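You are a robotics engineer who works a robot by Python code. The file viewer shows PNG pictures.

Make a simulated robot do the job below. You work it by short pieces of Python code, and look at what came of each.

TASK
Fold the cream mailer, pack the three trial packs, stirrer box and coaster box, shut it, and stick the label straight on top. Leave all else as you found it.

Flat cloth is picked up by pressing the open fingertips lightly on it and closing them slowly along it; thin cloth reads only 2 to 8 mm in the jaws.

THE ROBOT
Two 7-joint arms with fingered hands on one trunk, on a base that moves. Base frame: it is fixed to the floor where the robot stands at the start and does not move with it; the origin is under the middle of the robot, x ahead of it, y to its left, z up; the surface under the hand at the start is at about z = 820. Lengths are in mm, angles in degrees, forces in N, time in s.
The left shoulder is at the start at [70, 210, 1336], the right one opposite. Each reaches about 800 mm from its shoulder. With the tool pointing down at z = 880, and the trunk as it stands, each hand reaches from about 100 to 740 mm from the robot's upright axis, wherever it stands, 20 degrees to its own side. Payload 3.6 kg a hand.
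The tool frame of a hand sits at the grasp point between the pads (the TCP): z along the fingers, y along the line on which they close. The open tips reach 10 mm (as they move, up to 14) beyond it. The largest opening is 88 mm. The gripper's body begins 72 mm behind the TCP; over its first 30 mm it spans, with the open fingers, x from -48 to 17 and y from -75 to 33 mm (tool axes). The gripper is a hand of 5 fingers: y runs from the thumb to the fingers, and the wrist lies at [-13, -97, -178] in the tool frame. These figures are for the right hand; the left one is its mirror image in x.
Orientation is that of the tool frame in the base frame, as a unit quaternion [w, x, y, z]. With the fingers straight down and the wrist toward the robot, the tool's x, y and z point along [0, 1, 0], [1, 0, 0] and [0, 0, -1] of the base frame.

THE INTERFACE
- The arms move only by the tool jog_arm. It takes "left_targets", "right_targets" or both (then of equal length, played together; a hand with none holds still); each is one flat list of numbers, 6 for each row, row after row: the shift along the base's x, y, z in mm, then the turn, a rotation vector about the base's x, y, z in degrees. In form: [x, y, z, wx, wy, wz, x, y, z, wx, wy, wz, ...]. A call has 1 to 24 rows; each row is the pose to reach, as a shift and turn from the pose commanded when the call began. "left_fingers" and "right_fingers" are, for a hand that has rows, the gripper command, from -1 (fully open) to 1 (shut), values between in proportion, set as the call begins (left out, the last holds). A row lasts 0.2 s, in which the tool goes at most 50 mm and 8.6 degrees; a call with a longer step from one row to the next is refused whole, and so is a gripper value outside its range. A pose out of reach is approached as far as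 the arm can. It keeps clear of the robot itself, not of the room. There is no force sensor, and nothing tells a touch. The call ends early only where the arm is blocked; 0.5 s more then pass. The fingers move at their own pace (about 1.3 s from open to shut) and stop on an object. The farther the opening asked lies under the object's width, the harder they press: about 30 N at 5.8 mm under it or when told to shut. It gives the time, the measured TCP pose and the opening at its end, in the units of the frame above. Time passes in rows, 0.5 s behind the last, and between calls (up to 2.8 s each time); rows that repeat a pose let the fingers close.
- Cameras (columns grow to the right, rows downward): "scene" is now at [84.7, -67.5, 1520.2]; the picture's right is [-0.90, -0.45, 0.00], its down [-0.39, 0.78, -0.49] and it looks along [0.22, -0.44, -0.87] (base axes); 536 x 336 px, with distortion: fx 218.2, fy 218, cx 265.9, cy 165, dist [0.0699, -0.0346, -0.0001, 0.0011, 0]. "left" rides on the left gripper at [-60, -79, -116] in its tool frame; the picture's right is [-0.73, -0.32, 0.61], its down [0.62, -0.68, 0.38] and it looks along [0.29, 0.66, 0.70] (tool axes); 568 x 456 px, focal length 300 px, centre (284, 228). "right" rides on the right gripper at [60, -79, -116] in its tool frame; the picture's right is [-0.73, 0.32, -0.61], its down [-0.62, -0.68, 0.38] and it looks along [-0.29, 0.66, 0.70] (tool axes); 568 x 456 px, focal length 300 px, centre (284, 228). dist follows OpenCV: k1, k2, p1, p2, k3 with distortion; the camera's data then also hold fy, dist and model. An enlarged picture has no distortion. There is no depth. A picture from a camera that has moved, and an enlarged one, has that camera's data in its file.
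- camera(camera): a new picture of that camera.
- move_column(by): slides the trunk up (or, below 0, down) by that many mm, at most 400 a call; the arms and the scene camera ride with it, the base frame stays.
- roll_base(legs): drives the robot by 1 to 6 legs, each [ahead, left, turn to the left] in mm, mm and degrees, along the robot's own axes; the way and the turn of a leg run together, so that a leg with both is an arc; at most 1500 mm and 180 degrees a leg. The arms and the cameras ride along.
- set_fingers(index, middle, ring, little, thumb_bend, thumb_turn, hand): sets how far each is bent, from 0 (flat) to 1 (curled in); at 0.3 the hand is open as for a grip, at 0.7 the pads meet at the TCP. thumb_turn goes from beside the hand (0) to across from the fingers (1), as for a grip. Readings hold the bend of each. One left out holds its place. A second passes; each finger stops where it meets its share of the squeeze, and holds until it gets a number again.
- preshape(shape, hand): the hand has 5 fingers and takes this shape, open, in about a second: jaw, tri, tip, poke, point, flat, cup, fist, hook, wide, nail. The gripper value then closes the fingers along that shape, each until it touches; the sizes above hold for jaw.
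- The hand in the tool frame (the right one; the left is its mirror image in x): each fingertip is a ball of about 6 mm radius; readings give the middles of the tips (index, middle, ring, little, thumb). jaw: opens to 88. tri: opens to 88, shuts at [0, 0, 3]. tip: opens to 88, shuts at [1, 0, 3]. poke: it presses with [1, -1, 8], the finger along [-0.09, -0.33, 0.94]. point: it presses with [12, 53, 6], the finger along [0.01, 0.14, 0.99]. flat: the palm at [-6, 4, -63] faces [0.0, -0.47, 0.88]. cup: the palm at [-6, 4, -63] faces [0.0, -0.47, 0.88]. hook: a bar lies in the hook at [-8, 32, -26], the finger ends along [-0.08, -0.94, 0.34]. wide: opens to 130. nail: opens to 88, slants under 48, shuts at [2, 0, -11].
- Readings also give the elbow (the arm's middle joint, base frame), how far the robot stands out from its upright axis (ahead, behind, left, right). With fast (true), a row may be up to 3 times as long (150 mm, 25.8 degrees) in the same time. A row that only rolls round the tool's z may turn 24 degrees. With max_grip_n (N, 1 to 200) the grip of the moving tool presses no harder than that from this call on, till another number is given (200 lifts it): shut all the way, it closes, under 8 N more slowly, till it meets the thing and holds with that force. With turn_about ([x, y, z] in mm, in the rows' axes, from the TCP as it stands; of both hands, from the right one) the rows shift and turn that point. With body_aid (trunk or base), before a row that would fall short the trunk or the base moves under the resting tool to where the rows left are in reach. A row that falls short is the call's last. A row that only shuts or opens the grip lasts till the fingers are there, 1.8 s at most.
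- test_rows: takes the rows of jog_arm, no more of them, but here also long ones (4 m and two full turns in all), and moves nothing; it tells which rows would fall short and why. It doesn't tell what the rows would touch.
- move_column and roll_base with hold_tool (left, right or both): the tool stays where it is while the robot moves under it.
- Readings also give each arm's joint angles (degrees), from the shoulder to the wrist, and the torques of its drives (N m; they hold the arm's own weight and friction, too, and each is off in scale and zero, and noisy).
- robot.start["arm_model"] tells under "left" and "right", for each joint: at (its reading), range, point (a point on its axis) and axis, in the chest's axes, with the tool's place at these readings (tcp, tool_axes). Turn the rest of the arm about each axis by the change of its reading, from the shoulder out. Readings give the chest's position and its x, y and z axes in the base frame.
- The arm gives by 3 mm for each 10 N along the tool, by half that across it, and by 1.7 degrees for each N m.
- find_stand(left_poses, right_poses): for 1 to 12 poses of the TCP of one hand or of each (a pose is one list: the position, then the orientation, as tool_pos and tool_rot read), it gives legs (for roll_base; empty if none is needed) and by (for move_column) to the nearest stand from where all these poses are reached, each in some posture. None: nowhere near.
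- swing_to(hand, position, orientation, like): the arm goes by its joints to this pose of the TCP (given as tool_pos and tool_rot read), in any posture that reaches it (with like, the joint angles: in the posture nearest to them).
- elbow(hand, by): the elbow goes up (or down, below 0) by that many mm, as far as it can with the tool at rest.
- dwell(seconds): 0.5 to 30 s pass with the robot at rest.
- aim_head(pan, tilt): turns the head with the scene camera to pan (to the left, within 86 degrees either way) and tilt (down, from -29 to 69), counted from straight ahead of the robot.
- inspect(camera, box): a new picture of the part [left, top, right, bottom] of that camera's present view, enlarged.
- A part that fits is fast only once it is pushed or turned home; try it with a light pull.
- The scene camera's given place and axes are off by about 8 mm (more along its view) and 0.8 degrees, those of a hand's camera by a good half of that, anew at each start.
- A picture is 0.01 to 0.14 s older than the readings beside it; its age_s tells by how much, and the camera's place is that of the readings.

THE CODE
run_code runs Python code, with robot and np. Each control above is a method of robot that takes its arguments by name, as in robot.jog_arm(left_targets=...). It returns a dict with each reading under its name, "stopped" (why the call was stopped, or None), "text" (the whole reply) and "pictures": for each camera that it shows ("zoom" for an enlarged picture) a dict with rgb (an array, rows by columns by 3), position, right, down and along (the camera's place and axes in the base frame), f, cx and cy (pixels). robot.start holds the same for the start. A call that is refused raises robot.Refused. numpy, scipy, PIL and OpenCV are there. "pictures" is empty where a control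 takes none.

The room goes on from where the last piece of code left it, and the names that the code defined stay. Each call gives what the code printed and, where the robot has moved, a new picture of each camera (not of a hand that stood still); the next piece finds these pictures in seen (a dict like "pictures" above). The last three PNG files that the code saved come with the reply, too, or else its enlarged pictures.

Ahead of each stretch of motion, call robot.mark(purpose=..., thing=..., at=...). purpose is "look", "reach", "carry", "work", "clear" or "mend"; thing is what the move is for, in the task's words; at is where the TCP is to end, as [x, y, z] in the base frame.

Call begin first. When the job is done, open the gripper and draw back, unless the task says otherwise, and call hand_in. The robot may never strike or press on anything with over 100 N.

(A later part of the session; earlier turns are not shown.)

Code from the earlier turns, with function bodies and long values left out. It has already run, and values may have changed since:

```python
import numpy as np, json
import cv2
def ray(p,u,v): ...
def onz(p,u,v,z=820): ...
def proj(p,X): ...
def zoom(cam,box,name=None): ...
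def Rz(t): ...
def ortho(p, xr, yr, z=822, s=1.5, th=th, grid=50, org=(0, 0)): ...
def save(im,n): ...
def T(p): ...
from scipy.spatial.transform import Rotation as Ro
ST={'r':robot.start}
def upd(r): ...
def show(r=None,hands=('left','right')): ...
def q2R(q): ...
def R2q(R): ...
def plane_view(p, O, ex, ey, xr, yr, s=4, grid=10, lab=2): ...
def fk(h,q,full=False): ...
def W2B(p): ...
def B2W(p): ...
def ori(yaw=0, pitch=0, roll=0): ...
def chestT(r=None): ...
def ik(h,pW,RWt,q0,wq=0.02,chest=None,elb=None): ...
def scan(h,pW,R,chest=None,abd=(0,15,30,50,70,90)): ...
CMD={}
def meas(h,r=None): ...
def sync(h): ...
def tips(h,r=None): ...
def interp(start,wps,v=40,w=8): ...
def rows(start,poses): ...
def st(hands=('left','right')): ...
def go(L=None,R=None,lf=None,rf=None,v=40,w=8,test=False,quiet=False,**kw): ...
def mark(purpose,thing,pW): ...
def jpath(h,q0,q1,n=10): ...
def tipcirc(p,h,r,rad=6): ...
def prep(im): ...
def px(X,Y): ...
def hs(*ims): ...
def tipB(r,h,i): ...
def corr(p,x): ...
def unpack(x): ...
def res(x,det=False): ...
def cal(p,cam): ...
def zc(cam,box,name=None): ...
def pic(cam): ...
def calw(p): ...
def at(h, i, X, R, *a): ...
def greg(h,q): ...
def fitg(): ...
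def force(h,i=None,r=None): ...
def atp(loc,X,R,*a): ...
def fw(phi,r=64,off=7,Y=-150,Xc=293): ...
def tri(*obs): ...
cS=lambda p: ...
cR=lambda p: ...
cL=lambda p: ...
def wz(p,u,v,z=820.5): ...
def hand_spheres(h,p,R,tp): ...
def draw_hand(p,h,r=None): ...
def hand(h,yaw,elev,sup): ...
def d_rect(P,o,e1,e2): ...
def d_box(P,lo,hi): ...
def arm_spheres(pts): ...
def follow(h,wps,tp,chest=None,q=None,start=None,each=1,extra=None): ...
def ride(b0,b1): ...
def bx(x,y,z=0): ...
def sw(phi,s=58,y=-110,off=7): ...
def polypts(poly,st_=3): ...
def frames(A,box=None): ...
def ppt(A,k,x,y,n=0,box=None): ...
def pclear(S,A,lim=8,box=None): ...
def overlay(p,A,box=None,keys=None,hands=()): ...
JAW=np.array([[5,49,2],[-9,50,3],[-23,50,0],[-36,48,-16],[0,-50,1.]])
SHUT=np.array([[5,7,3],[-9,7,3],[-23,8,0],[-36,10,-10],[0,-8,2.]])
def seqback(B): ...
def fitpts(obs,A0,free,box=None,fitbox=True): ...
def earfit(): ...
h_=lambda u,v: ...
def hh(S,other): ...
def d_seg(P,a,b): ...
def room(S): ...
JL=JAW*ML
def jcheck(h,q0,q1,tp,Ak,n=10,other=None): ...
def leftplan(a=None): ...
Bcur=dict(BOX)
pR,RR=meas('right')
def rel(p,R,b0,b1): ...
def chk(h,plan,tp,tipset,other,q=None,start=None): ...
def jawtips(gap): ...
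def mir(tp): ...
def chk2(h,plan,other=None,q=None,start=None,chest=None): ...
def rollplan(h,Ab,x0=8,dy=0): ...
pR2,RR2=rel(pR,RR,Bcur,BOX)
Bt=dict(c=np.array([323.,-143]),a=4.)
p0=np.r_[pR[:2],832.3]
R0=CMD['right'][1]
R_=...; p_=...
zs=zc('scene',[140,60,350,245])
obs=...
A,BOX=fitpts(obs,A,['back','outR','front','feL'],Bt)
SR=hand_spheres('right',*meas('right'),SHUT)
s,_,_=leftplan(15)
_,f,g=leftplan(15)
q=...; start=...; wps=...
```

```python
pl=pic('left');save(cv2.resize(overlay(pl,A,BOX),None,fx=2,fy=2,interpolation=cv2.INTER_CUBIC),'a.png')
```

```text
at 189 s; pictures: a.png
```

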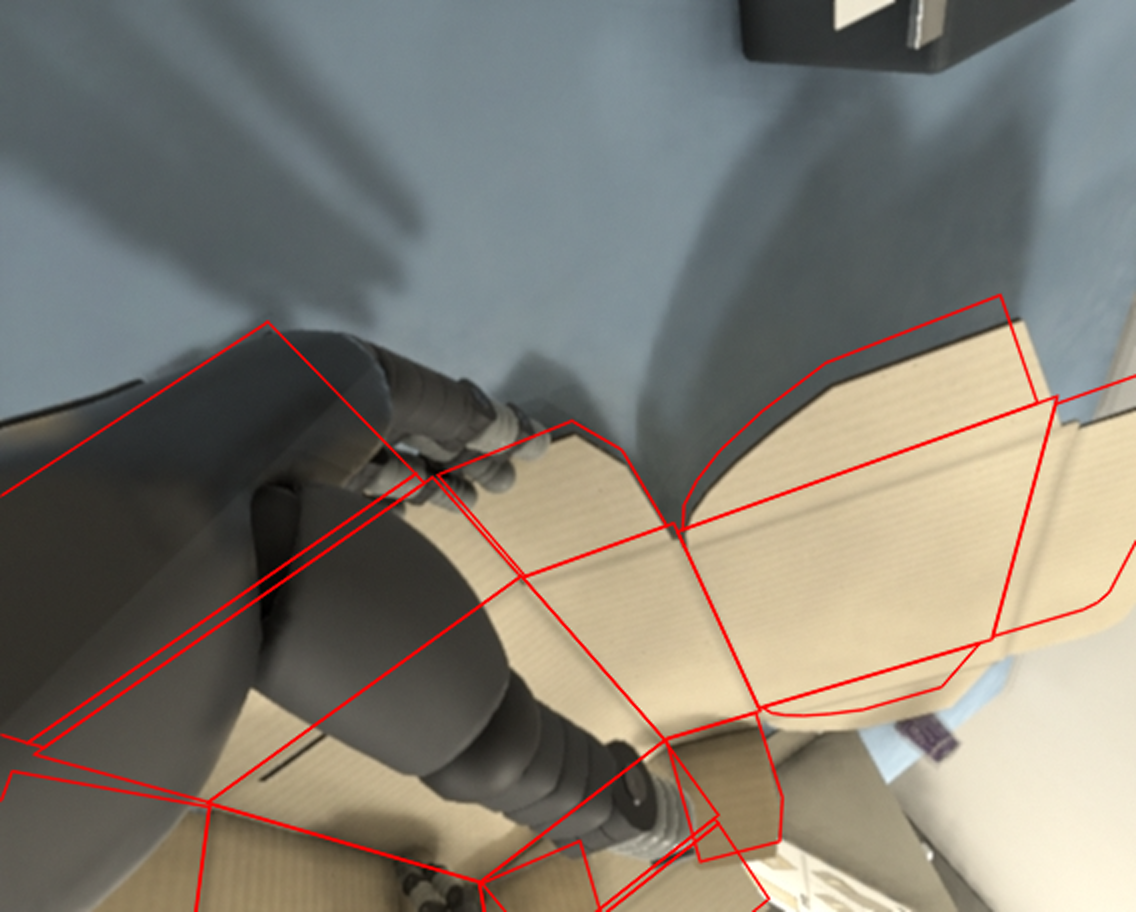

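```python
obs2=obs[:10]+[(pl,'wingL',(302,191),h_(1019,320)),(pl,'wingL',(240,191),h_(833,385)),(pl,'beL',(146,211),h_(574,434)),(pl,'lid',(333,123),h_(1076,424))]
A,BOX=fitpts(obs2,A,['back','outR'],BOX)
s,_,_=leftplan(15)
q,wps=chk('left',s,JAW,JL,SR)
go(L=wps,test=True)
```

```text
fit {'back': 22.9, 'outR': 36.5} [ 326.8 -152.3] -0.5 res [2.6 0.8 1.1 0.7 0.8 3.4 5.3 0.5 1.8 2.6 1.  1.6 1.1 1.8]
0 [475.  82. 885.] [ 37  23  -5  25  85 -64  62] e0 elb [ 134.  126. 1125.] {'table': 8} ({}, (302, 'th_t', 'ix_p'))
1 [475.  49. 885.] [ 30  22  -7  38  83 -61  70] e0 elb [ 112.  118. 1104.] {'table': 8} ({'beL': (4, 'ix_d')}, (277, 'th_t', 'ix_p'))
2 [458.  44. 916.] [ 23  25  -7  55  82 -63  80] e0 elb [  78.  135. 1090.] {'table': 38} ({'beL': (1, 'ix_t')}, (268, 'th_t', 'ix_p'))
3 [442.  22. 938.] [ 20  27  -8  65  81 -66  86] e0 elb [  63.  142. 1085.] {} ({'beL': (2, 'ix_t')}, (247, 'ix_t', 'ix_p'))
4 [431. -14. 948.] [ 19  26 -11  71  79 -67  90] e0 elb [  59.  137. 1081.] {} ({'beL': (2, 'ix_t')}, (214, 'ix_t', 'ix_p'))
5 [433. -47. 942.] [ 22  23 -14  69  77 -68  89] e0 elb [  73.  123. 1081.] {} ({'beL': (2, 'mi_t')}, (195, 'ix_t', 'ix_p'))
6 [440. -67. 930.] [ 25  21 -17  65  74 -68  88] e0 elb [  88.  110. 1084.] {} ({'beL': (0, 'mi_t')}, (188, 'li_p', 'ix_p'))
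7 [448. -78. 917.] [ 27  19 -19  61  72 -66  88] e0 elb [ 100.   99. 1087.] {'table': 41} ({'beL': (0, 'mi_t')}, (185, 'li_p', 'ix_p'))
9 rows: every row is in reach
left fingertips at the last pose, as now bent (base frame): [[410.0, -223.0, 869.0], [396.0, -221.0, 866.0], [384.0, -216.0, 863.0], [373.0, -198.0, 864.0], [385.0, -228.0, 966.0]]
at 191 s; pictures: scene
```

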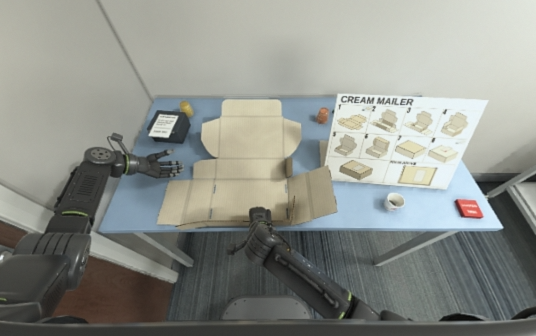

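```python
def sweep(h,wps,tp,Ak,lim=10,start=None,other=None):
    for k,(p,R) in enumerate(interp(start or CMD[h],wps,10,4)):
        S=hand_spheres(h,p,R,tp);c=pclear(S,Ak,lim);rm={a:b for a,b in room(S).items() if b<lim}
        o=hh(S,other) if other is not None else (999,)
        if c or rm or o[0]<lim+5: print(k,p.round(),c,rm,o if o[0]<999 else '')
w0=[(wps[0][0]+[-8,12,14],wps[0][1],30),(wps[0][0]+[0,0,-1],wps[0][1],15)]
sweep('left',w0,JAW,A)
W_=w0+[(wps[1][0]+[0,0,-1],wps[1][1],14)]+[(p,R,20) for p,R in wps[2:]]
mark('work','left back ear of the mailer',wps[-1][0])
go(L=W_)
zs=zc('scene',[140,60,350,245]);save(cv2.resize(overlay(zs,s[-1][2],BOX),None,fx=2,fy=2,interpolation=cv2.INTER_CUBIC),'a.png');print(force('left',1))
```

```text
4 [475.  82. 884.] {} {'table': 7} 
t 195.9 stopped None
left W [446.  -78.8 916.1] off [-1.7 -0.6 -0.5] [-0.1  0.  -0.1] w 81.4 jaw q [ 26  20 -19  62  73 -66  88] elb [  97.  103. 1084.]
right W [ 241.1 -174.   832.4] off [ 2.7 -0.7  6.6] [ 0.5 -0.7 -0.1] w 0.0 jaw q [ -1   7 -52  97 -28 -64  54] elb [ -44. -433. 1028.]
(array([ 0.2, -3. , -1.6]), array([-0.5, -5. ,  5.9, -5. ,  0.9, -0.7, -0.8]))
at 196 s; pictures: scene, left, a.png
```

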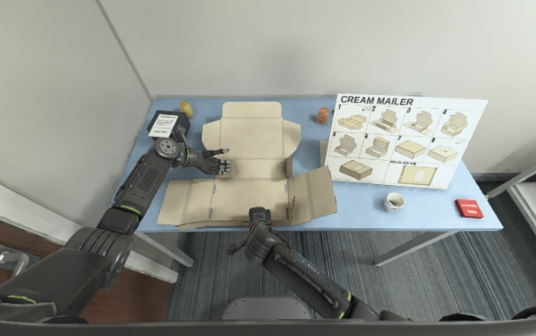

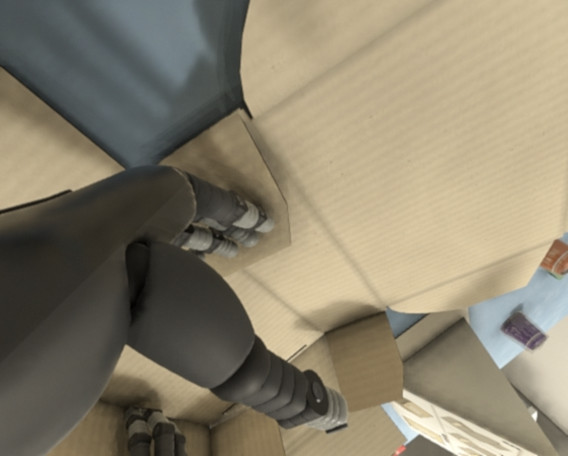

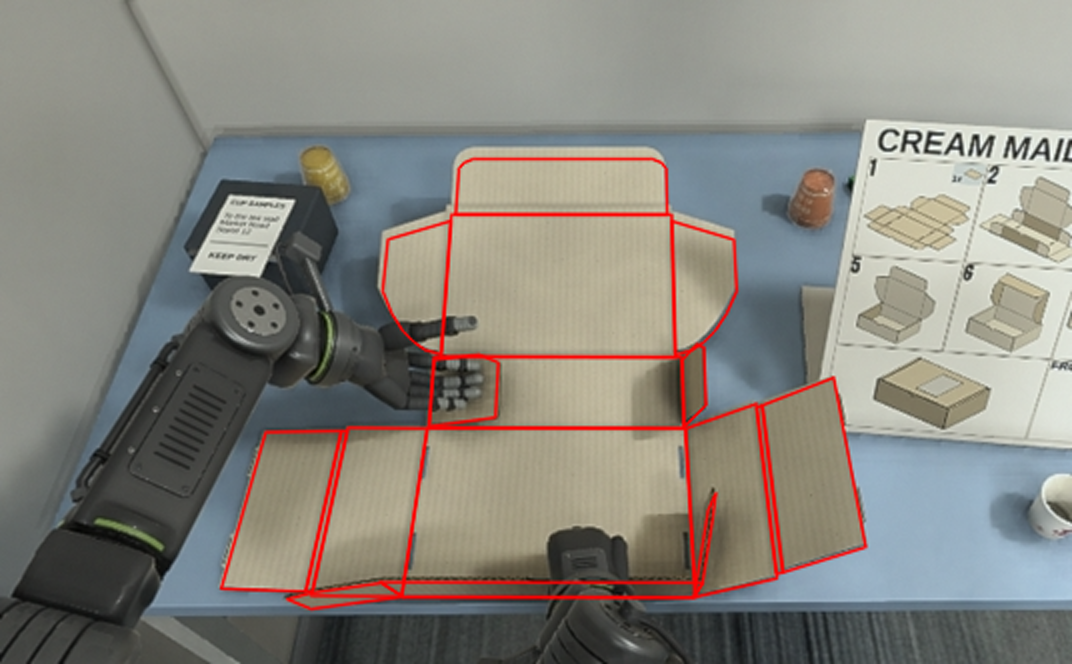

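```python
pl=cal(seen['left'],'left')
Ax,_=fitpts([(pl,'beL',(146,211),(290,244)),(pl,'beL',(158,187),(288,207)),(pl,'beL',(161,130),(241,110)),(zs,'tuck',(405,0),h_(560,148))],dict(A,beL=150,back=18),['beL','back'],BOX,fitbox=False)
save(cv2.resize(overlay(pl,Ax,BOX),None,fx=2,fy=2,interpolation=cv2.INTER_CUBIC),'a.png')
print(robot.start['arm_model']['left'])
```

```text
fit {'beL': 153.5, 'back': 19.5} [ 326.8 -152.3] -0.5 res [1.9 2.5 3.5 0.9]
{'at': [59.4, -0.92, -79.86, 71.33, 22.42, -77.31, 73.96], 'range': [[-66.0, 170.0], [-23.0, 147.0], [-147.0, 147.0], [2.0, 144.0], [-164.0, 164.0], [-81.0, 81.0], [-172.0, 172.0]], 'point': [[67.5, 145.5, -0.1], [67.5, 213.4, -0.2], [146.8, 211.8, -46.9], [334.1, 179.5, -151.1], [389.5, 100.8, -167.5], [458.3, -84.9, -169.2], [491.5, -85.1, -213.1]], 'axis': [[0.0, -1.0, 0.0023], [0.5074, 0.002, 0.8617], [-0.8616, 0.0173, 0.5073], [-0.5019, -0.178, -0.8464], [-0.3475, 0.9376, 0.0089], [-0.7661, -0.2784, -0.5793], [-0.6039, 0.0029, 0.7971]], 'slides': [False, False, False, False, False, False, False], 'tcp': [555.6, -98.1, -346.8], 'tool_axes': [[-0.0001, 1.0, -0.0036], [1.0, 0.0001, 0.0026], [0.0026, -0.0036, -1.0]]}
at 196 s; pictures: a.png
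```

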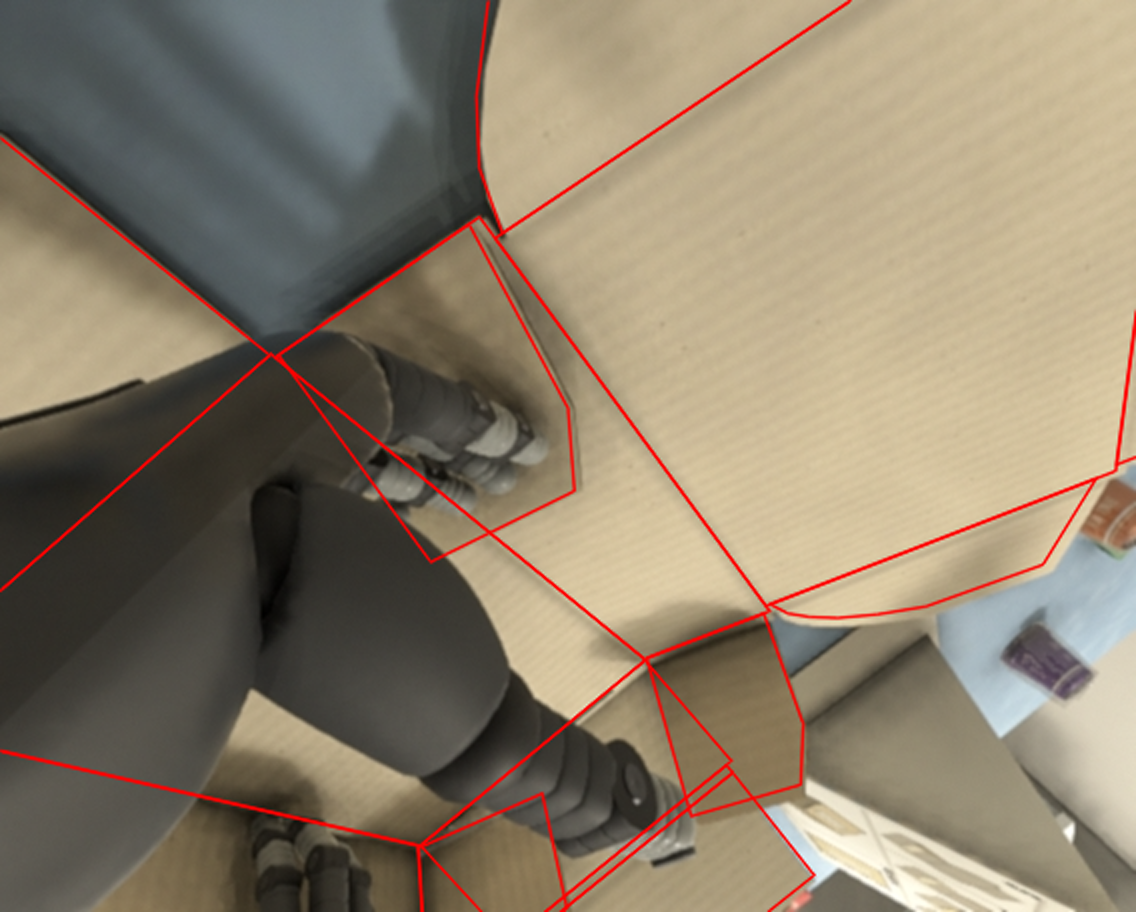

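```python
A['beL']=82;A['back']=22
def feplan(yaws=(5,5,0,-3,-5,-8),pit=5):
    f=[]
    for (fe,fr,off,r_),yw in zip(((-8,80,22,62),(-5,80,8,62),(25,80,8,62),(60,82,8,60),(95,82,8,58),(122,80,8,58)),yaws):
        Ak=dict(A,feL=fe,front=fr);f.append((ppt(Ak,'feL',-87.5-50,130+r_,-off),ori(yw,pit),Ak,0))
    return f
f=feplan();wf=[atp(JL[i],X,R) for X,R,Ak,i in f]
tr=[(np.array([436,-30,955.]),hand('left',-66,39,160)),(np.array([405,25,985.]),hand('left',-55,42,130)),(np.array([320,50,985.]),hand('left',-35,45,85)),(np.array([225,48,965.]),hand('left',-12,47,35)),(wf[0][0]+[0,0,62],wf[0][1])]
q=follow('left',tr,JAW,extra=lambda k,S:(pclear(S,A,lim=20),hh(S,SR)))
q,_=chk('left',f,JAW,JL,SR,q,tr[-1])
sweep('left',tr+wf[:1],JAW,A)
```

```text
0 [436. -30. 955.] [ 22  26 -14  71  77 -68  87] e0 elb [  72.  136. 1087.] {} ({'beL': (-5, 'mi_d')}, (211, 'ix_t', 'ix_p'))
1 [405.  25. 985.] [ 13  36 -10  86  76 -65  73] e0 elb [  28.  183. 1097.] {} ({}, (229, 'th_t', 'ix_p'))
2 [320.  50. 985.] [-11  46  -2 112  61 -52  62] e0 elb [ -69.  228. 1119.] {'wall': 39} ({}, (186, 'th_t', 'cam'))
3 [225.  48. 965.] [-34  45   2 134  23 -51  56] e0 elb [-155.  224. 1138.] {'wall': 43} ({}, (136, 'th_t', 'cam'))
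4 [153.  38. 925.] [-44  37  -9 139 -11 -56  48] e0 elb [-208.  190. 1136.] {} ({}, (110, 'cam', 'cam'))
0 [153.  38. 863.] [-41  33 -13 127 -16 -46  49] e0 elb [-208.  168. 1119.] {} ({}, (83, 'cam', 'cam'))
1 [170.  40. 866.] [-38  34 -13 126 -13 -48  48] e0 elb [-194.  173. 1112.] {'table': 42} ({'feL': (-1, 'ix_d')}, (76, 'cam', 'cam'))
2 [202.  43. 872.] [-31  39 -15 124  -5 -48  44] e0 elb [-158.  194. 1110.] {} ({'feL': (-5, 'ri_t')}, (75, 'cam', 'cam'))
3 [233.  23. 875.] [-22  38 -19 121  -2 -50  41] e0 elb [-126.  189. 1094.] {} ({'feL': (-6, 'ri_d')}, (57, 'cam', 'cam'))
4 [243. -10. 877.] [-18  34 -24 121  -3 -54  38] e0 elb [-112.  170. 1078.] {} ({'feL': (-5, 'ri_d')}, (33, 'cam', 'cam'))
5 [236. -34. 878.] [-17  33 -27 121  -4 -54  37] e0 elb [-111.  162. 1073.] {} ({'feL': (-6, 'ri_d')}, (20, 'cam', 'cam'))
0 [446. -71. 922.] {'beL': (-11, 'palm')} {} 
1 [444. -64. 928.] {'beL': (-7, 'ix_p')} {} 
2 [443. -58. 933.] {'beL': (-8, 'mi_p')} {} 
3 [441. -51. 939.] {'beL': (-7, 'mi_p')} {} 
4 [439. -44. 944.] {'beL': (-8, 'ix_d')} {} 
5 [438. -37. 950.] {'beL': (-5, 'mi_d')} {} 
6 [436. -30. 955.] {'beL': (-5, 'mi_d')} {} 
7 [432. -22. 959.] {'beL': (-4, 'ix_d')} {} 
8 [427. -14. 964.] {'beL': (-3, 'ix_t')} {} 
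9 [423.  -6. 968.] {'beL': (6, 'ix_t')} {}
at 196 s; pictures: none, as the robot has not moved
```

```python
f=feplan((3,3,-3,-8,-12,-15));wf=[atp(JL[i],X,R) for X,R,Ak,i in f]
tr=[(np.array([436,-30,955.]),hand('left',-66,39,160)),(np.array([405,25,985.]),hand('left',-55,42,130)),(np.array([320,50,985.]),hand('left',-35,45,85)),(np.array([225,48,965.]),hand('left',-12,47,35)),(wf[0][0]+[0,0,58],wf[0][1])]
q=follow('left',tr,JL,extra=lambda k,S:(pclear(S,A,lim=20),hh(S,SR)))
q,_=chk('left',f,JL,JL,SR,q,tr[-1])
sweep('left',tr[1:]+wf[:1],JL,A,start=tr[0])
print([ (Rz(np.radians(-BOX['a']))@(wf[-1][0]+wf[-1][1]@t-bx(0,0))).round() for t in JL])
r=go(L=tr+wf,test=True)
```

```text
0 [436. -30. 955.] [ 22  26 -14  71  77 -68  87] e0 elb [  72.  136. 1087.] {} ({'beL': (-7, 'ri_d')}, (194, 'li_t', 'ix_p'))
1 [405.  25. 985.] [ 13  36 -10  86  76 -65  73] e0 elb [  28.  183. 1097.] {} ({}, (229, 'th_t', 'ix_p'))
2 [320.  50. 985.] [-11  46  -2 112  61 -52  62] e0 elb [ -69.  228. 1119.] {'wall': 39} ({}, (186, 'th_t', 'cam'))
3 [225.  48. 965.] [-34  45   2 134  23 -51  56] e0 elb [-155.  224. 1138.] {'wall': 43} ({}, (136, 'th_t', 'cam'))
4 [153.  40. 921.] [-44  38  -9 138 -10 -53  47] e0 elb [-207.  195. 1140.] {} ({}, (112, 'cam', 'cam'))
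0 [153.  40. 863.] [-41  34 -12 127 -14 -44  48] e0 elb [-207.  174. 1122.] {} ({}, (88, 'cam', 'cam'))
1 [170.  42. 866.] [-38  35 -13 126 -12 -46  47] e0 elb [-192.  179. 1116.] {'table': 43} ({'feL': (-2, 'ix_d')}, (81, 'cam', 'cam'))
2 [202.  45. 872.] [-31  41 -15 123  -3 -45  43] e0 elb [-154.  204. 1117.] {} ({'feL': (-2, 'ix_d')}, (83, 'cam', 'cam'))
3 [234.  27. 875.] [-21  42 -20 121   3 -47  38] e0 elb [-118.  206. 1106.] {} ({'feL': (-1, 'ix_d')}, (70, 'cam', 'cam'))
4 [245.  -4. 877.] [-16  40 -25 120   4 -49  34] e0 elb [-100.  195. 1093.] {} ({'feL': (0, 'ix_d')}, (49, 'cam', 'cam'))
5 [238. -28. 878.] [-15  38 -28 121   3 -50  32] e0 elb [ -99.  187. 1087.] {} ({'feL': (1, 'ix_t')}, (34, 'cam', 'cam'))
0 [432. -22. 959.] {'beL': (-6, 'mi_d')} {} 
1 [427. -14. 964.] {'beL': (-4, 'mi_t')} {} 
2 [423.  -6. 968.] {'beL': (5, 'mi_t')} {} 
[array([-44., 106.,  58.]), array([-39., 119.,  57.]), array([-36., 133.,  60.]), array([-36., 146.,  76.]), array([-138.,  136.,   50.])]
27 rows: every row is in reach
left fingertips at the last pose, as now bent (base frame): [[250.0, -137.0, 879.0], [260.0, -126.0, 879.0], [269.0, -116.0, 882.0], [272.0, -103.0, 898.0], [172.0, -79.0, 872.0]]
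at 198 s; pictures: scene
```

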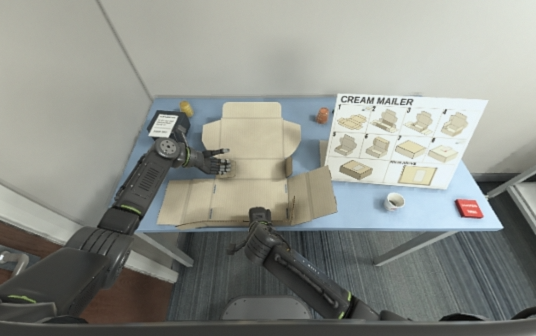

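```python
f=[]
for fe,fr,off,r_,yw in((-8,80,22,62,3),(-5,80,8,62,3),(25,80,8,62,-3),(60,81,8,60,-9),(95,81,8,60,-15),(125,80,7,60,-21),(152,79,7,60,-26)):
    Ak=dict(A,feL=fe,front=fr);f.append((ppt(Ak,'feL',-87.5-50,130+r_,-off),ori(yw,5),Ak,0))
q=follow('left',tr,JL,each=9)
q,wf=chk('left',f,JL,JL,SR,q,tr[-1])
mark('reach','left front ear of the mailer',wf[0][0])
go(L=[(tr[0][0],tr[0][1],25)]+tr[1:],w=8.4)
zs=zc('scene',[140,60,350,245]);save(cv2.resize(overlay(zs,A,BOX),None,fx=2,fy=2,interpolation=cv2.INTER_CUBIC),'a.png')
save(overlay(cal(pic('left'),'left') if False else pic('left'),A,BOX),'b.png')
```

```text
0 [436. -30. 955.] [ 22  26 -14  71  77 -68  87] e0 elb [  72.  136. 1087.] {} 
4 [153.  40. 921.] [-44  38  -9 138 -10 -53  47] e0 elb [-207.  195. 1140.] {} 
0 [153.  40. 863.] [-41  34 -12 127 -14 -44  48] e0 elb [-207.  174. 1122.] {} ({}, (88, 'cam', 'cam'))
1 [170.  42. 866.] [-38  35 -13 126 -12 -46  47] e0 elb [-192.  179. 1116.] {'table': 43} ({'feL': (-2, 'ix_d')}, (81, 'cam', 'cam'))
2 [202.  45. 872.] [-31  41 -15 123  -3 -45  43] e0 elb [-154.  204. 1117.] {} ({'feL': (-2, 'ix_d')}, (83, 'cam', 'cam'))
3 [233.  28. 876.] [-22  43 -20 121   4 -46  37] e0 elb [-117.  210. 1110.] {} ({'feL': (-1, 'ix_d')}, (72, 'cam', 'cam'))
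4 [246.  -2. 878.] [-15  42 -26 119   7 -47  32] e0 elb [ -94.  205. 1101.] {} ({'feL': (0, 'ix_d')}, (56, 'cam', 'cam'))
5 [240. -28. 878.] [-13  42 -30 120   9 -46  28] e0 elb [ -86.  203. 1098.] {} ({'feL': (0, 'ix_t')}, (44, 'cam', 'cam'))
6 [222. -46. 875.] [-13  43 -33 121   9 -45  26] e0 elb [ -88.  205. 1100.] {} ({'feL': (0, 'ix_t')}, (43, 'cam', 'cam'))
t 203.0 stopped None
left W [150.6  40.5 921.4] off [-2.6  1.   0.2] [ 0.1  0.  -0. ] w 81.2 jaw q [-45  40  -9 139 -11 -53  50] elb [-201.  201. 1146.]
right W [ 240.7 -173.9  832.4] off [ 2.3 -0.6  6.6] [ 0.4 -0.8 -0.1] w 0.0 jaw q [ -1   7 -52  97 -28 -64  54] elb [ -44. -433. 1028.]
at 204 s; pictures: scene, left, a.png, b.png
```

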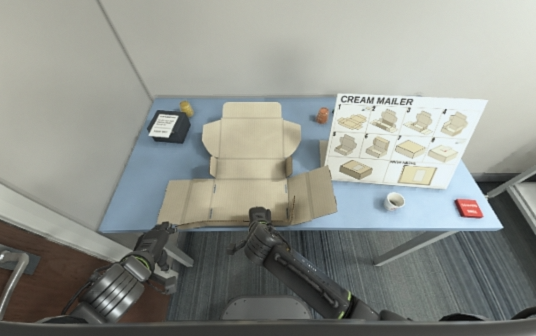

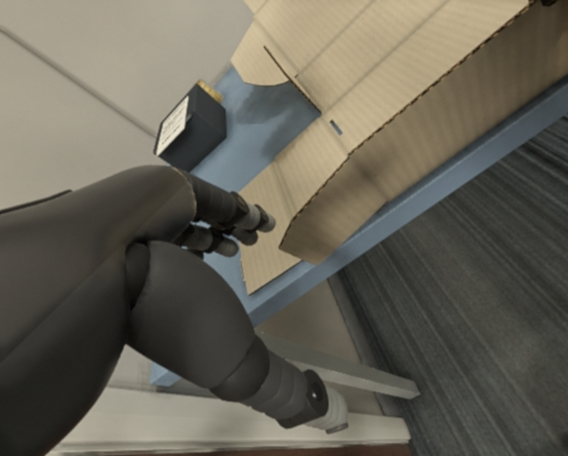

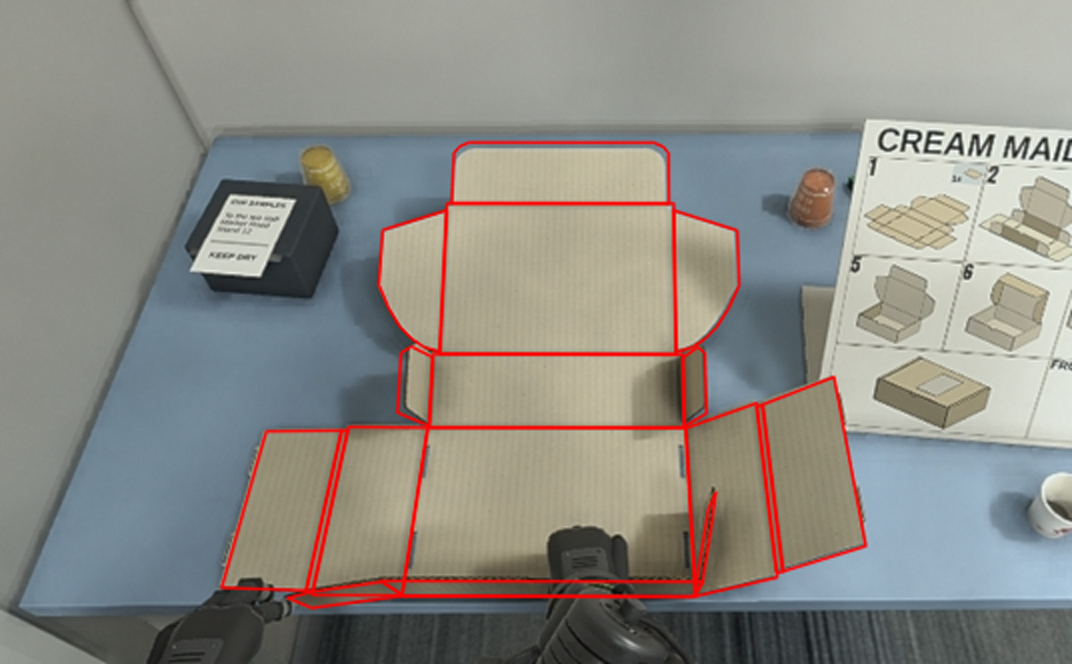

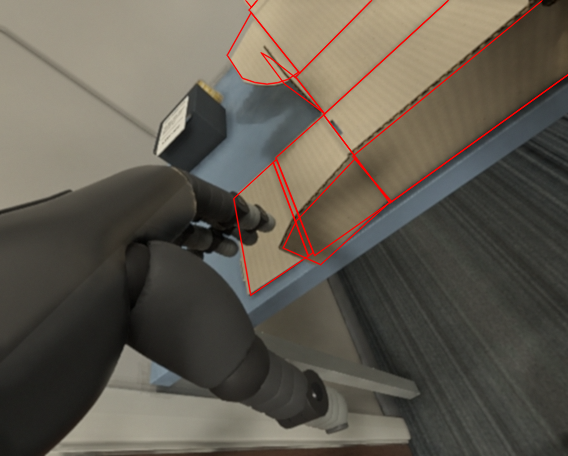

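```python
mark('work','left front ear of the mailer',wf[-1][0])
go(L=[(wf[0][0]+[2,0,0],wf[0][1],30)]+[(p+[2,0,0],R,20) for p,R in wf[1:]])
zs=zc('scene',[140,60,350,245]);save(cv2.resize(overlay(zs,f[-1][2],BOX),None,fx=2,fy=2,interpolation=cv2.INTER_CUBIC),'a.png')
pl=pic('left');save(cv2.resize(overlay(pl,f[-1][2],BOX),None,fx=2,fy=2,interpolation=cv2.INTER_CUBIC),'b.png')
```

```text
t 206.9 stopped None
left W [222.5 -45.1 875.3] off [-1.8  0.4  0.4] [-0.1 -0.2  0. ] w 79.7 jaw q [-12  44 -34 121   8 -44  28] elb [ -80.  208. 1105.]
right W [ 240.7 -173.8  832.4] off [ 2.3 -0.5  6.6] [ 0.4 -0.8 -0.1] w 0.0 jaw q [ -1   7 -52  97 -28 -64  54] elb [ -44. -433. 1028.]
at 207 s; pictures: scene, left, a.png, b.png
```

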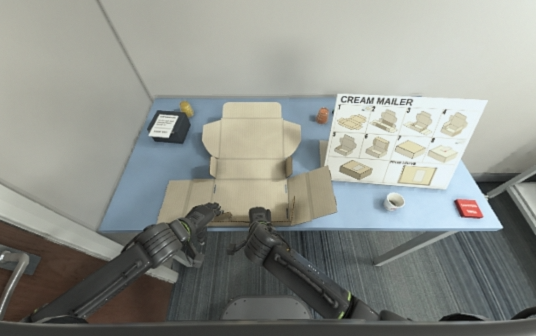

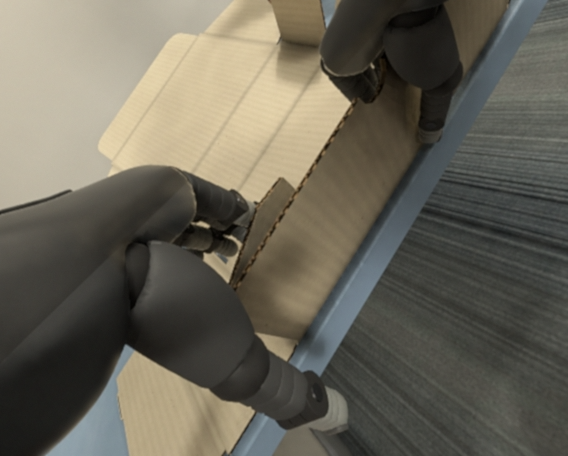

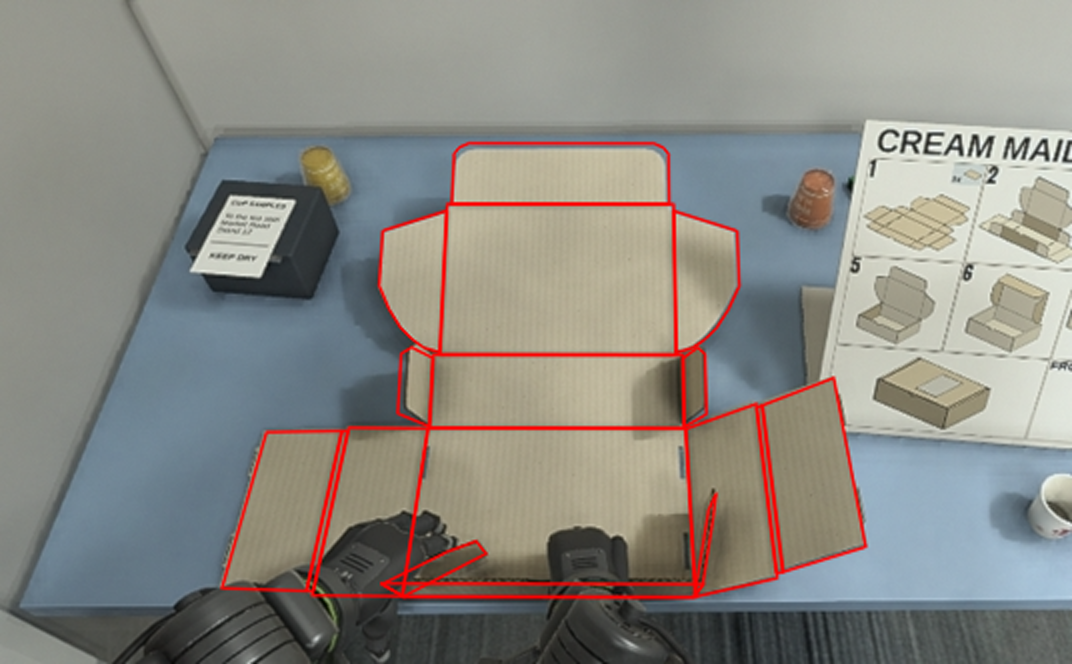

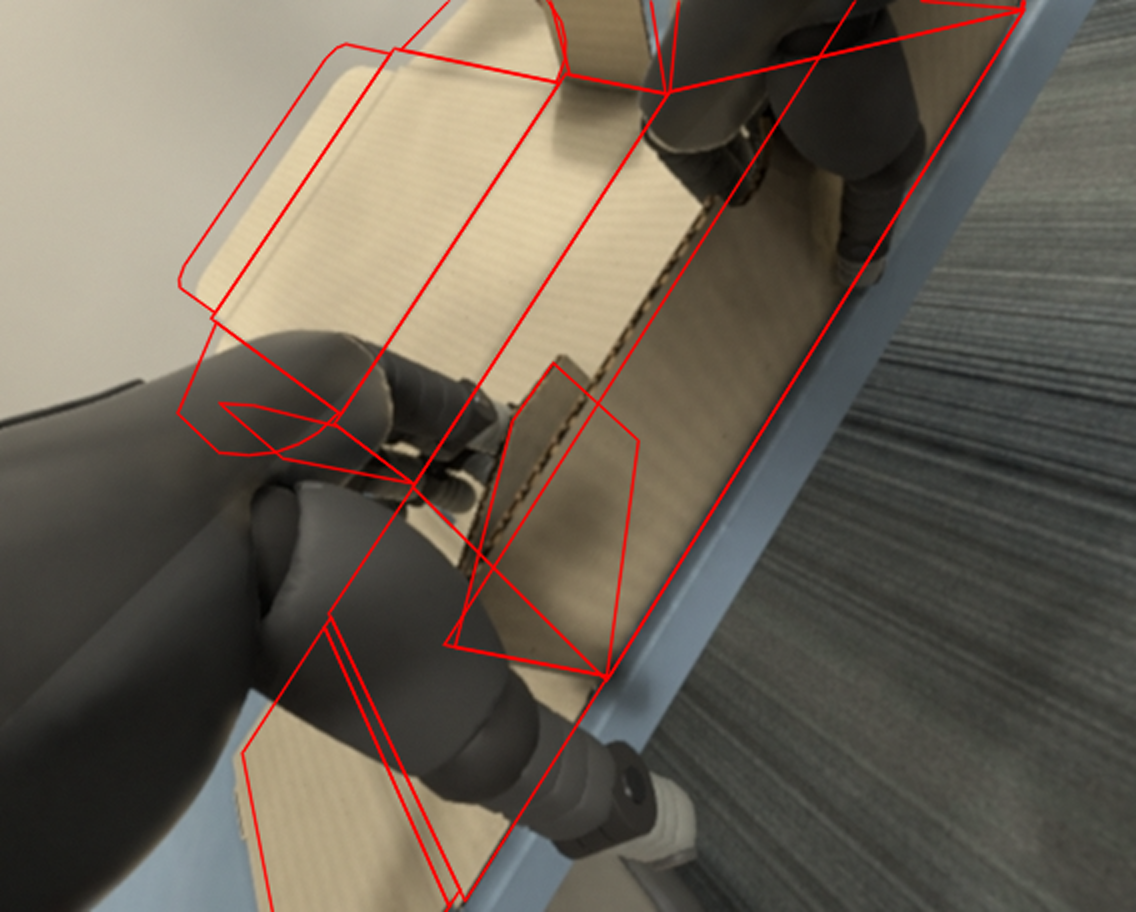

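```python
A['feL']=83;A['front']=83
pl0=seen['left'];
Ax,_=fitpts([(zs,'tuck',(405,0),h_(560,148)),(zs,'beL',(146,211),h_(407,349)),(zs,'beL',(89,211),h_(404,408))],A,['beL','back'],BOX,fitbox=False)
A['beL']=Ax['beL'];A['back']=Ax['back']
def lean(R,ang):  # turn about box y; ang>0: wrist toward the robot
    return Ro.from_rotvec(Rz(np.radians(BOX['a']))@np.array([0,-1.,0])*np.radians(ang)).as_matrix()@R
def pullplan():
    out=[];b0=A['back'];e0=A['beL']
    for u in np.linspace(0,1,8):
        Ak=dict(A,back=b0+(90-b0)*u,beL=e0+(106-e0)*u**1.5)
        R=lean(ori(-76+4*u,0),3+22*u);X=ppt(Ak,'beL',87.5+42,130+60,0)
        out.append((X-R@np.array([0,0,2.]),R,Ak,2))
    return out
pp=pullplan()
rel_=[(wf[5][0]+[4,6,4],wf[5][1]),(wf[4][0]+[14,6,20],ori(-22,5)),(np.array([290,5,945.]),ori(-35,5)),(np.array([370,-10,960.]),ori(-60,2)),(pp[0][0]+[0,0,55],pp[0][1])]
q=follow('left',rel_,JL,extra=lambda k,S:(pclear(S,A,lim=20),hh(S,SR)))
sweep('left',rel_[1:]+[pp[0][:2]],mir(jawtips(55)),A,start=rel_[0])
cur=rel_[-1]
for p,R,Ak,gp in pp:
    q=follow('left',[(p,R)],mir(SHUT),q=q,start=cur,extra=lambda k,S:(pclear(S,Ak,lim=20),hh(S,SR)));cur=(p,R)
r=go(L=rel_+[x[:2] for x in pp],test=True)
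```

```text
fit {'beL': 85.8, 'back': 19.5} [ 326.8 -152.3] -0.5 res [1.3 0.5 0.7]
0 [244. -22. 882.] [-11  44 -31 120   9 -46  30] e0 elb [ -78.  213. 1103.] {} ({'feL': (-3, 'ri_d')}, (51, 'cam', 'cam'))
1 [260.   4. 898.] [ -8  50 -30 120  17 -45  29] e0 elb [ -64.  236. 1125.] {'wall': 31} ({'feL': (2, 'ix_t')}, (83, 'cam', 'cam'))
2 [290.   5. 945.] [  5  58 -35 120  40 -43  12] e0 elb [ -19.  262. 1161.] {'wall': 5} ({}, (136, 'cam', 'cam'))
3 [370. -10. 960.] [ 30  47 -42  96  74 -56 -34] e0 elb [  71.  222. 1151.] {} ({}, (163, 'ix_t', 'ix_p'))
4 [435. -19. 949.] [ 42  34 -45  71  82 -66 -63] e0 elb [ 136.  165. 1152.] {} ({}, (193, 'ix_t', 'ix_p'))
0 [248. -16. 886.] {'feL': (-3, 'mi_t')} {} 
1 [252.  -9. 890.] {'feL': (-6, 'mi_d')} {} 
2 [256.  -2. 894.] {'feL': (-3, 'ix_t')} {} 
3 [260.   4. 898.] {'feL': (-5, 'ix_t')} {} 
4 [265.   4. 906.] {'feL': (3, 'ix_t')} {} 
0 [435. -19. 894.] [ 40  30 -45  61  82 -62 -71] e0 elb [ 137.  144. 1137.] {} ({'beL': (-5, 'ri_t')}, (191, 'ix_p', 'ix_p'))
0 [422. -20. 896.] [ 36  33 -45  69  80 -58 -68] e0 elb [ 117.  161. 1131.] {} ({'beL': (-5, 'ri_t')}, (180, 'ix_p', 'ix_p'))
0 [409. -22. 896.] [ 32  36 -44  76  78 -54 -65] e0 elb [  98.  175. 1126.] {} ({'beL': (-5, 'ri_t')}, (167, 'ix_p', 'ix_p'))
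0 [396. -25. 894.] [ 28  39 -44  82  75 -49 -63] e0 elb [  80.  185. 1122.] {} ({'beL': (-5, 'ri_t')}, (154, 'ix_p', 'ix_p'))
0 [384. -28. 890.] [ 24  40 -43  87  73 -45 -62] e0 elb [  64.  192. 1118.] {} ({'beL': (-5, 'ri_t')}, (141, 'ix_p', 'ix_p'))
0 [373. -31. 883.] [ 21  41 -43  90  69 -40 -61] e0 elb [  48.  197. 1113.] {} ({'beL': (-4, 'ri_t')}, (128, 'ix_p', 'ix_p'))
0 [364. -35. 875.] [ 17  41 -43  92  66 -35 -61] e0 elb [  34.  198. 1108.] {} ({'beL': (-3, 'li_t')}, (115, 'ix_p', 'ix_p'))
0 [357. -39. 865.] [ 14  41 -42  93  63 -31 -61] e0 elb [  22.  197. 1102.] {'table': 35} ({'feL': (8, 'thenar'), 'beL': (-1, 'li_t')}, (103, 'ix_p', 'ix_p'))
20 rows: every row is in reach
left fingertips at the last pose, as now bent (base frame): [[317.0, -199.0, 866.0], [329.0, -206.0, 873.0], [341.0, -207.0, 881.0], [347.0, -200.0, 901.0], [325.0, -106.0, 857.0]]
at 209 s; pictures: scene
```

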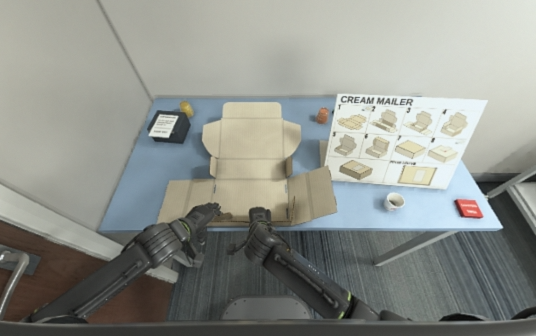

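```python
rel_=[(wf[5][0]+[4,6,3],wf[5][1],25),(wf[4][0]+[12,6,12],ori(-16,5),25),(np.array([275,4,928.]),ori(-19,5),30),(np.array([335,-14,950.]),ori(-36,4)),(np.array([400,-20,955.]),ori(-60,1)),(pp[0][0]+[0,0,45],pp[0][1])]
q=follow('left',rel_,JL,extra=lambda k,S:(pclear(S,A,lim=20),hh(S,SR)))
sweep('left',rel_[2:]+[pp[0][:2]],mir(jawtips(55)),A,start=rel_[1][:2],lim=6)
mark('reach','left back ear of the mailer',pp[0][0])
go(L=rel_[:2],quiet=True)
go(L=rel_[2:]+[(pp[0][0],pp[0][1],25)],lf=-0.2)
zs=zc('scene',[140,60,350,245]);save(cv2.resize(overlay(zs,A,BOX),None,fx=2,fy=2,interpolation=cv2.INTER_CUBIC),'a.png')
pl=pic('left');save(cv2.resize(overlay(pl,A,BOX),None,fx=2,fy=2,interpolation=cv2.INTER_CUBIC),'b.png')
```

```text
0 [244. -22. 881.] [-11  44 -31 120   9 -46  30] e0 elb [ -78.  213. 1103.] {} ({'feL': (-3, 'ri_d')}, (50, 'cam', 'cam'))
1 [258.   4. 890.] [-11  46 -28 120  11 -48  33] e0 elb [ -77.  220. 1109.] {} ({'feL': (-6, 'ix_t')}, (69, 'cam', 'cam'))
2 [275.   4. 928.] [ -6  50 -28 123  19 -51  30] e0 elb [ -54.  235. 1123.] {'wall': 32} ({}, (98, 'cam', 'cam'))
3 [335. -14. 950.] [ 14  49 -36 112  44 -51   5] e0 elb [  17.  231. 1133.] {'wall': 36} ({}, (142, 'cam', 'cam'))
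4 [400. -20. 955.] [ 32  40 -40  88  71 -61 -37] e0 elb [  94.  192. 1137.] {} ({}, (178, 'ix_t', 'ix_p'))
5 [435. -19. 939.] [ 40  32 -42  69  79 -67 -64] e0 elb [ 134.  157. 1143.] {} ({}, (191, 'ix_t', 'ix_p'))
t 214.1 stopped None
left W [433.4 -17.7 895.2] off [-1.6  1.3  1.3] [-0.2  0.2 -0.1] w 54.2 jaw q [ 41  32 -48  62  84 -61 -71] elb [ 137.  148. 1140.]
right W [ 240.8 -173.8  832.3] off [ 2.4 -0.5  6.5] [ 0.4 -0.7 -0.1] w 0.0 jaw q [ -1   7 -52  97 -28 -64  54] elb [ -44. -433. 1028.]
at 214 s; pictures: scene, left, a.png, b.png
```

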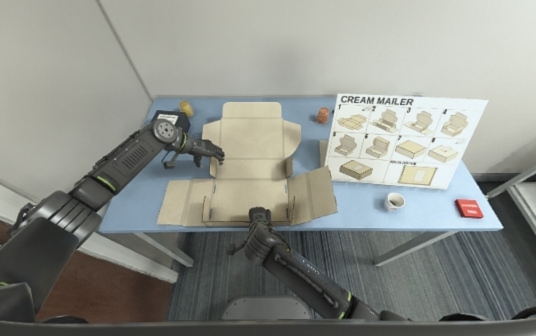

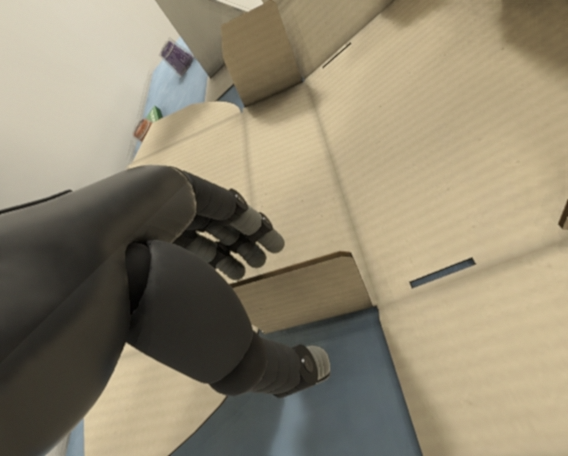

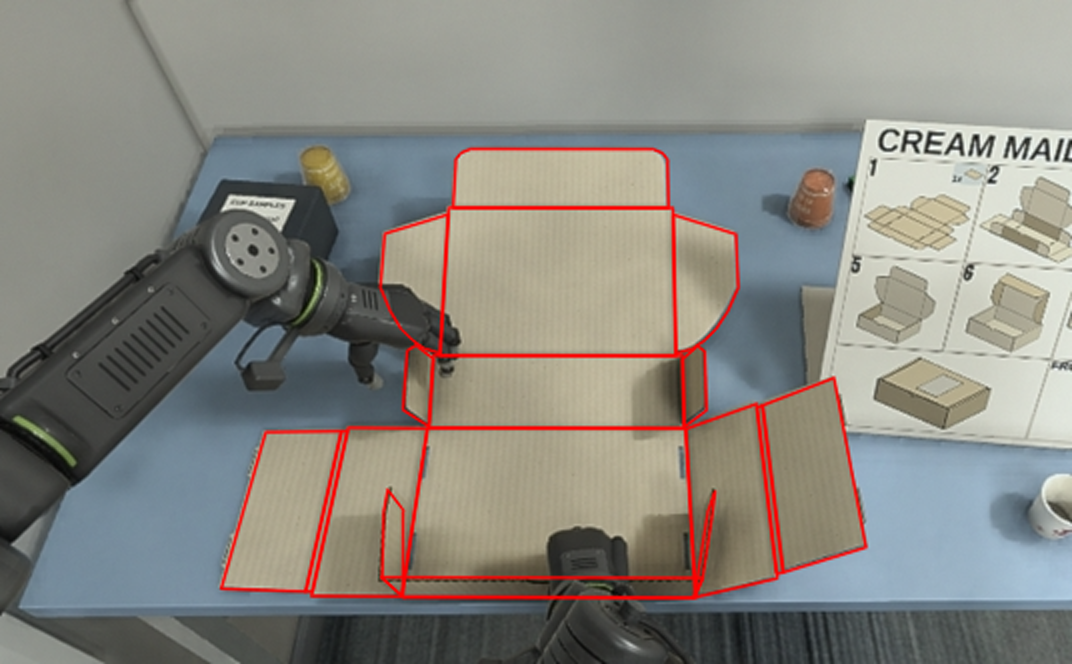

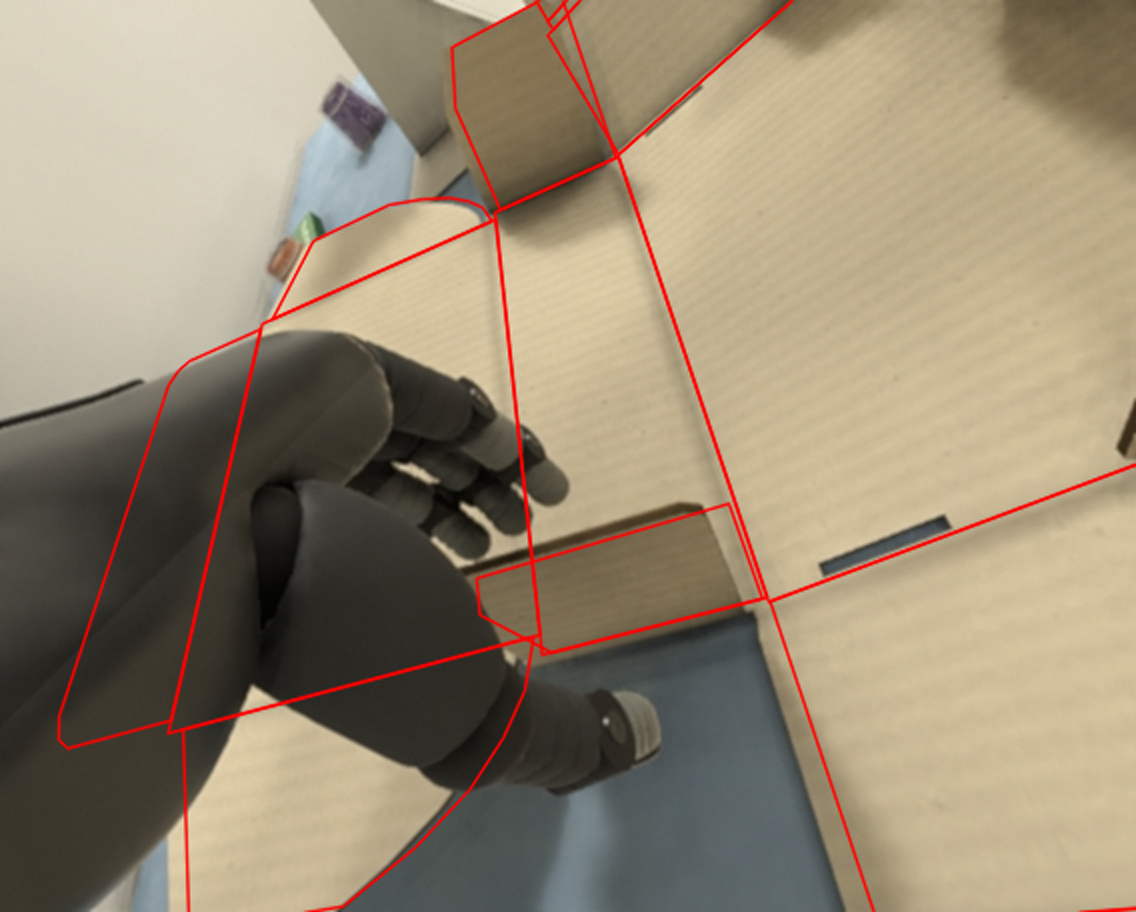

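```python
mark('work','back wall of the mailer',pp[-1][0])
go(L=[pp[0][:2]],lf=1,max_grip_n=22,quiet=True);print(ST['r']['left_width'],tips('left').round(1))
go(L=[(p,R,12) for p,R,_,_ in pp[1:]],w=5)
Ak=pp[-1][2];print(force('left'),tips('left').round(1))
zs=zc('scene',[140,60,350,245]);save(cv2.resize(overlay(zs,Ak,BOX),None,fx=2,fy=2,interpolation=cv2.INTER_CUBIC),'a.png')
pl=pic('left');save(cv2.resize(overlay(pl,Ak,BOX),None,fx=2,fy=2,interpolation=cv2.INTER_CUBIC),'b.png')
```

```text
2.8 [[429.6 -18.7 892. ]
 [443.7 -21.  892.4]
 [458.3 -19.2 895. ]
 [468.2 -11.1 906.4]
 [432.1  -9.6 892.2]]
t 219.7 stopped None
left W [358.5 -41.  877.8] off [ 1.7 -1.8 12.5] [ 0.  -2.3 -0.4] w 0.1 jaw q [ 16  44 -46  95  63 -27 -59] elb [  26.  209. 1114.]
right W [ 240.  -173.9  831.7] off [ 1.5 -0.5  5.9] [ 0.4 -0.7 -0.1] w 0.0 jaw q [ -1   7 -52  97 -28 -64  54] elb [ -44. -429. 1026.]
(array([-15.6,   2.7, -15.1]), array([-5. ,  2.2, -2.7,  4.8, -3.8,  1.2, -7. ])) [[356.5 -45.3 873.2]
 [369.  -42.2 879.8]
 [379.2 -39.5 888.7]
 [390.6 -29.1 905.3]
 [357.6 -33.9 875.3]]
at 220 s; pictures: scene, left, a.png, b.png
```

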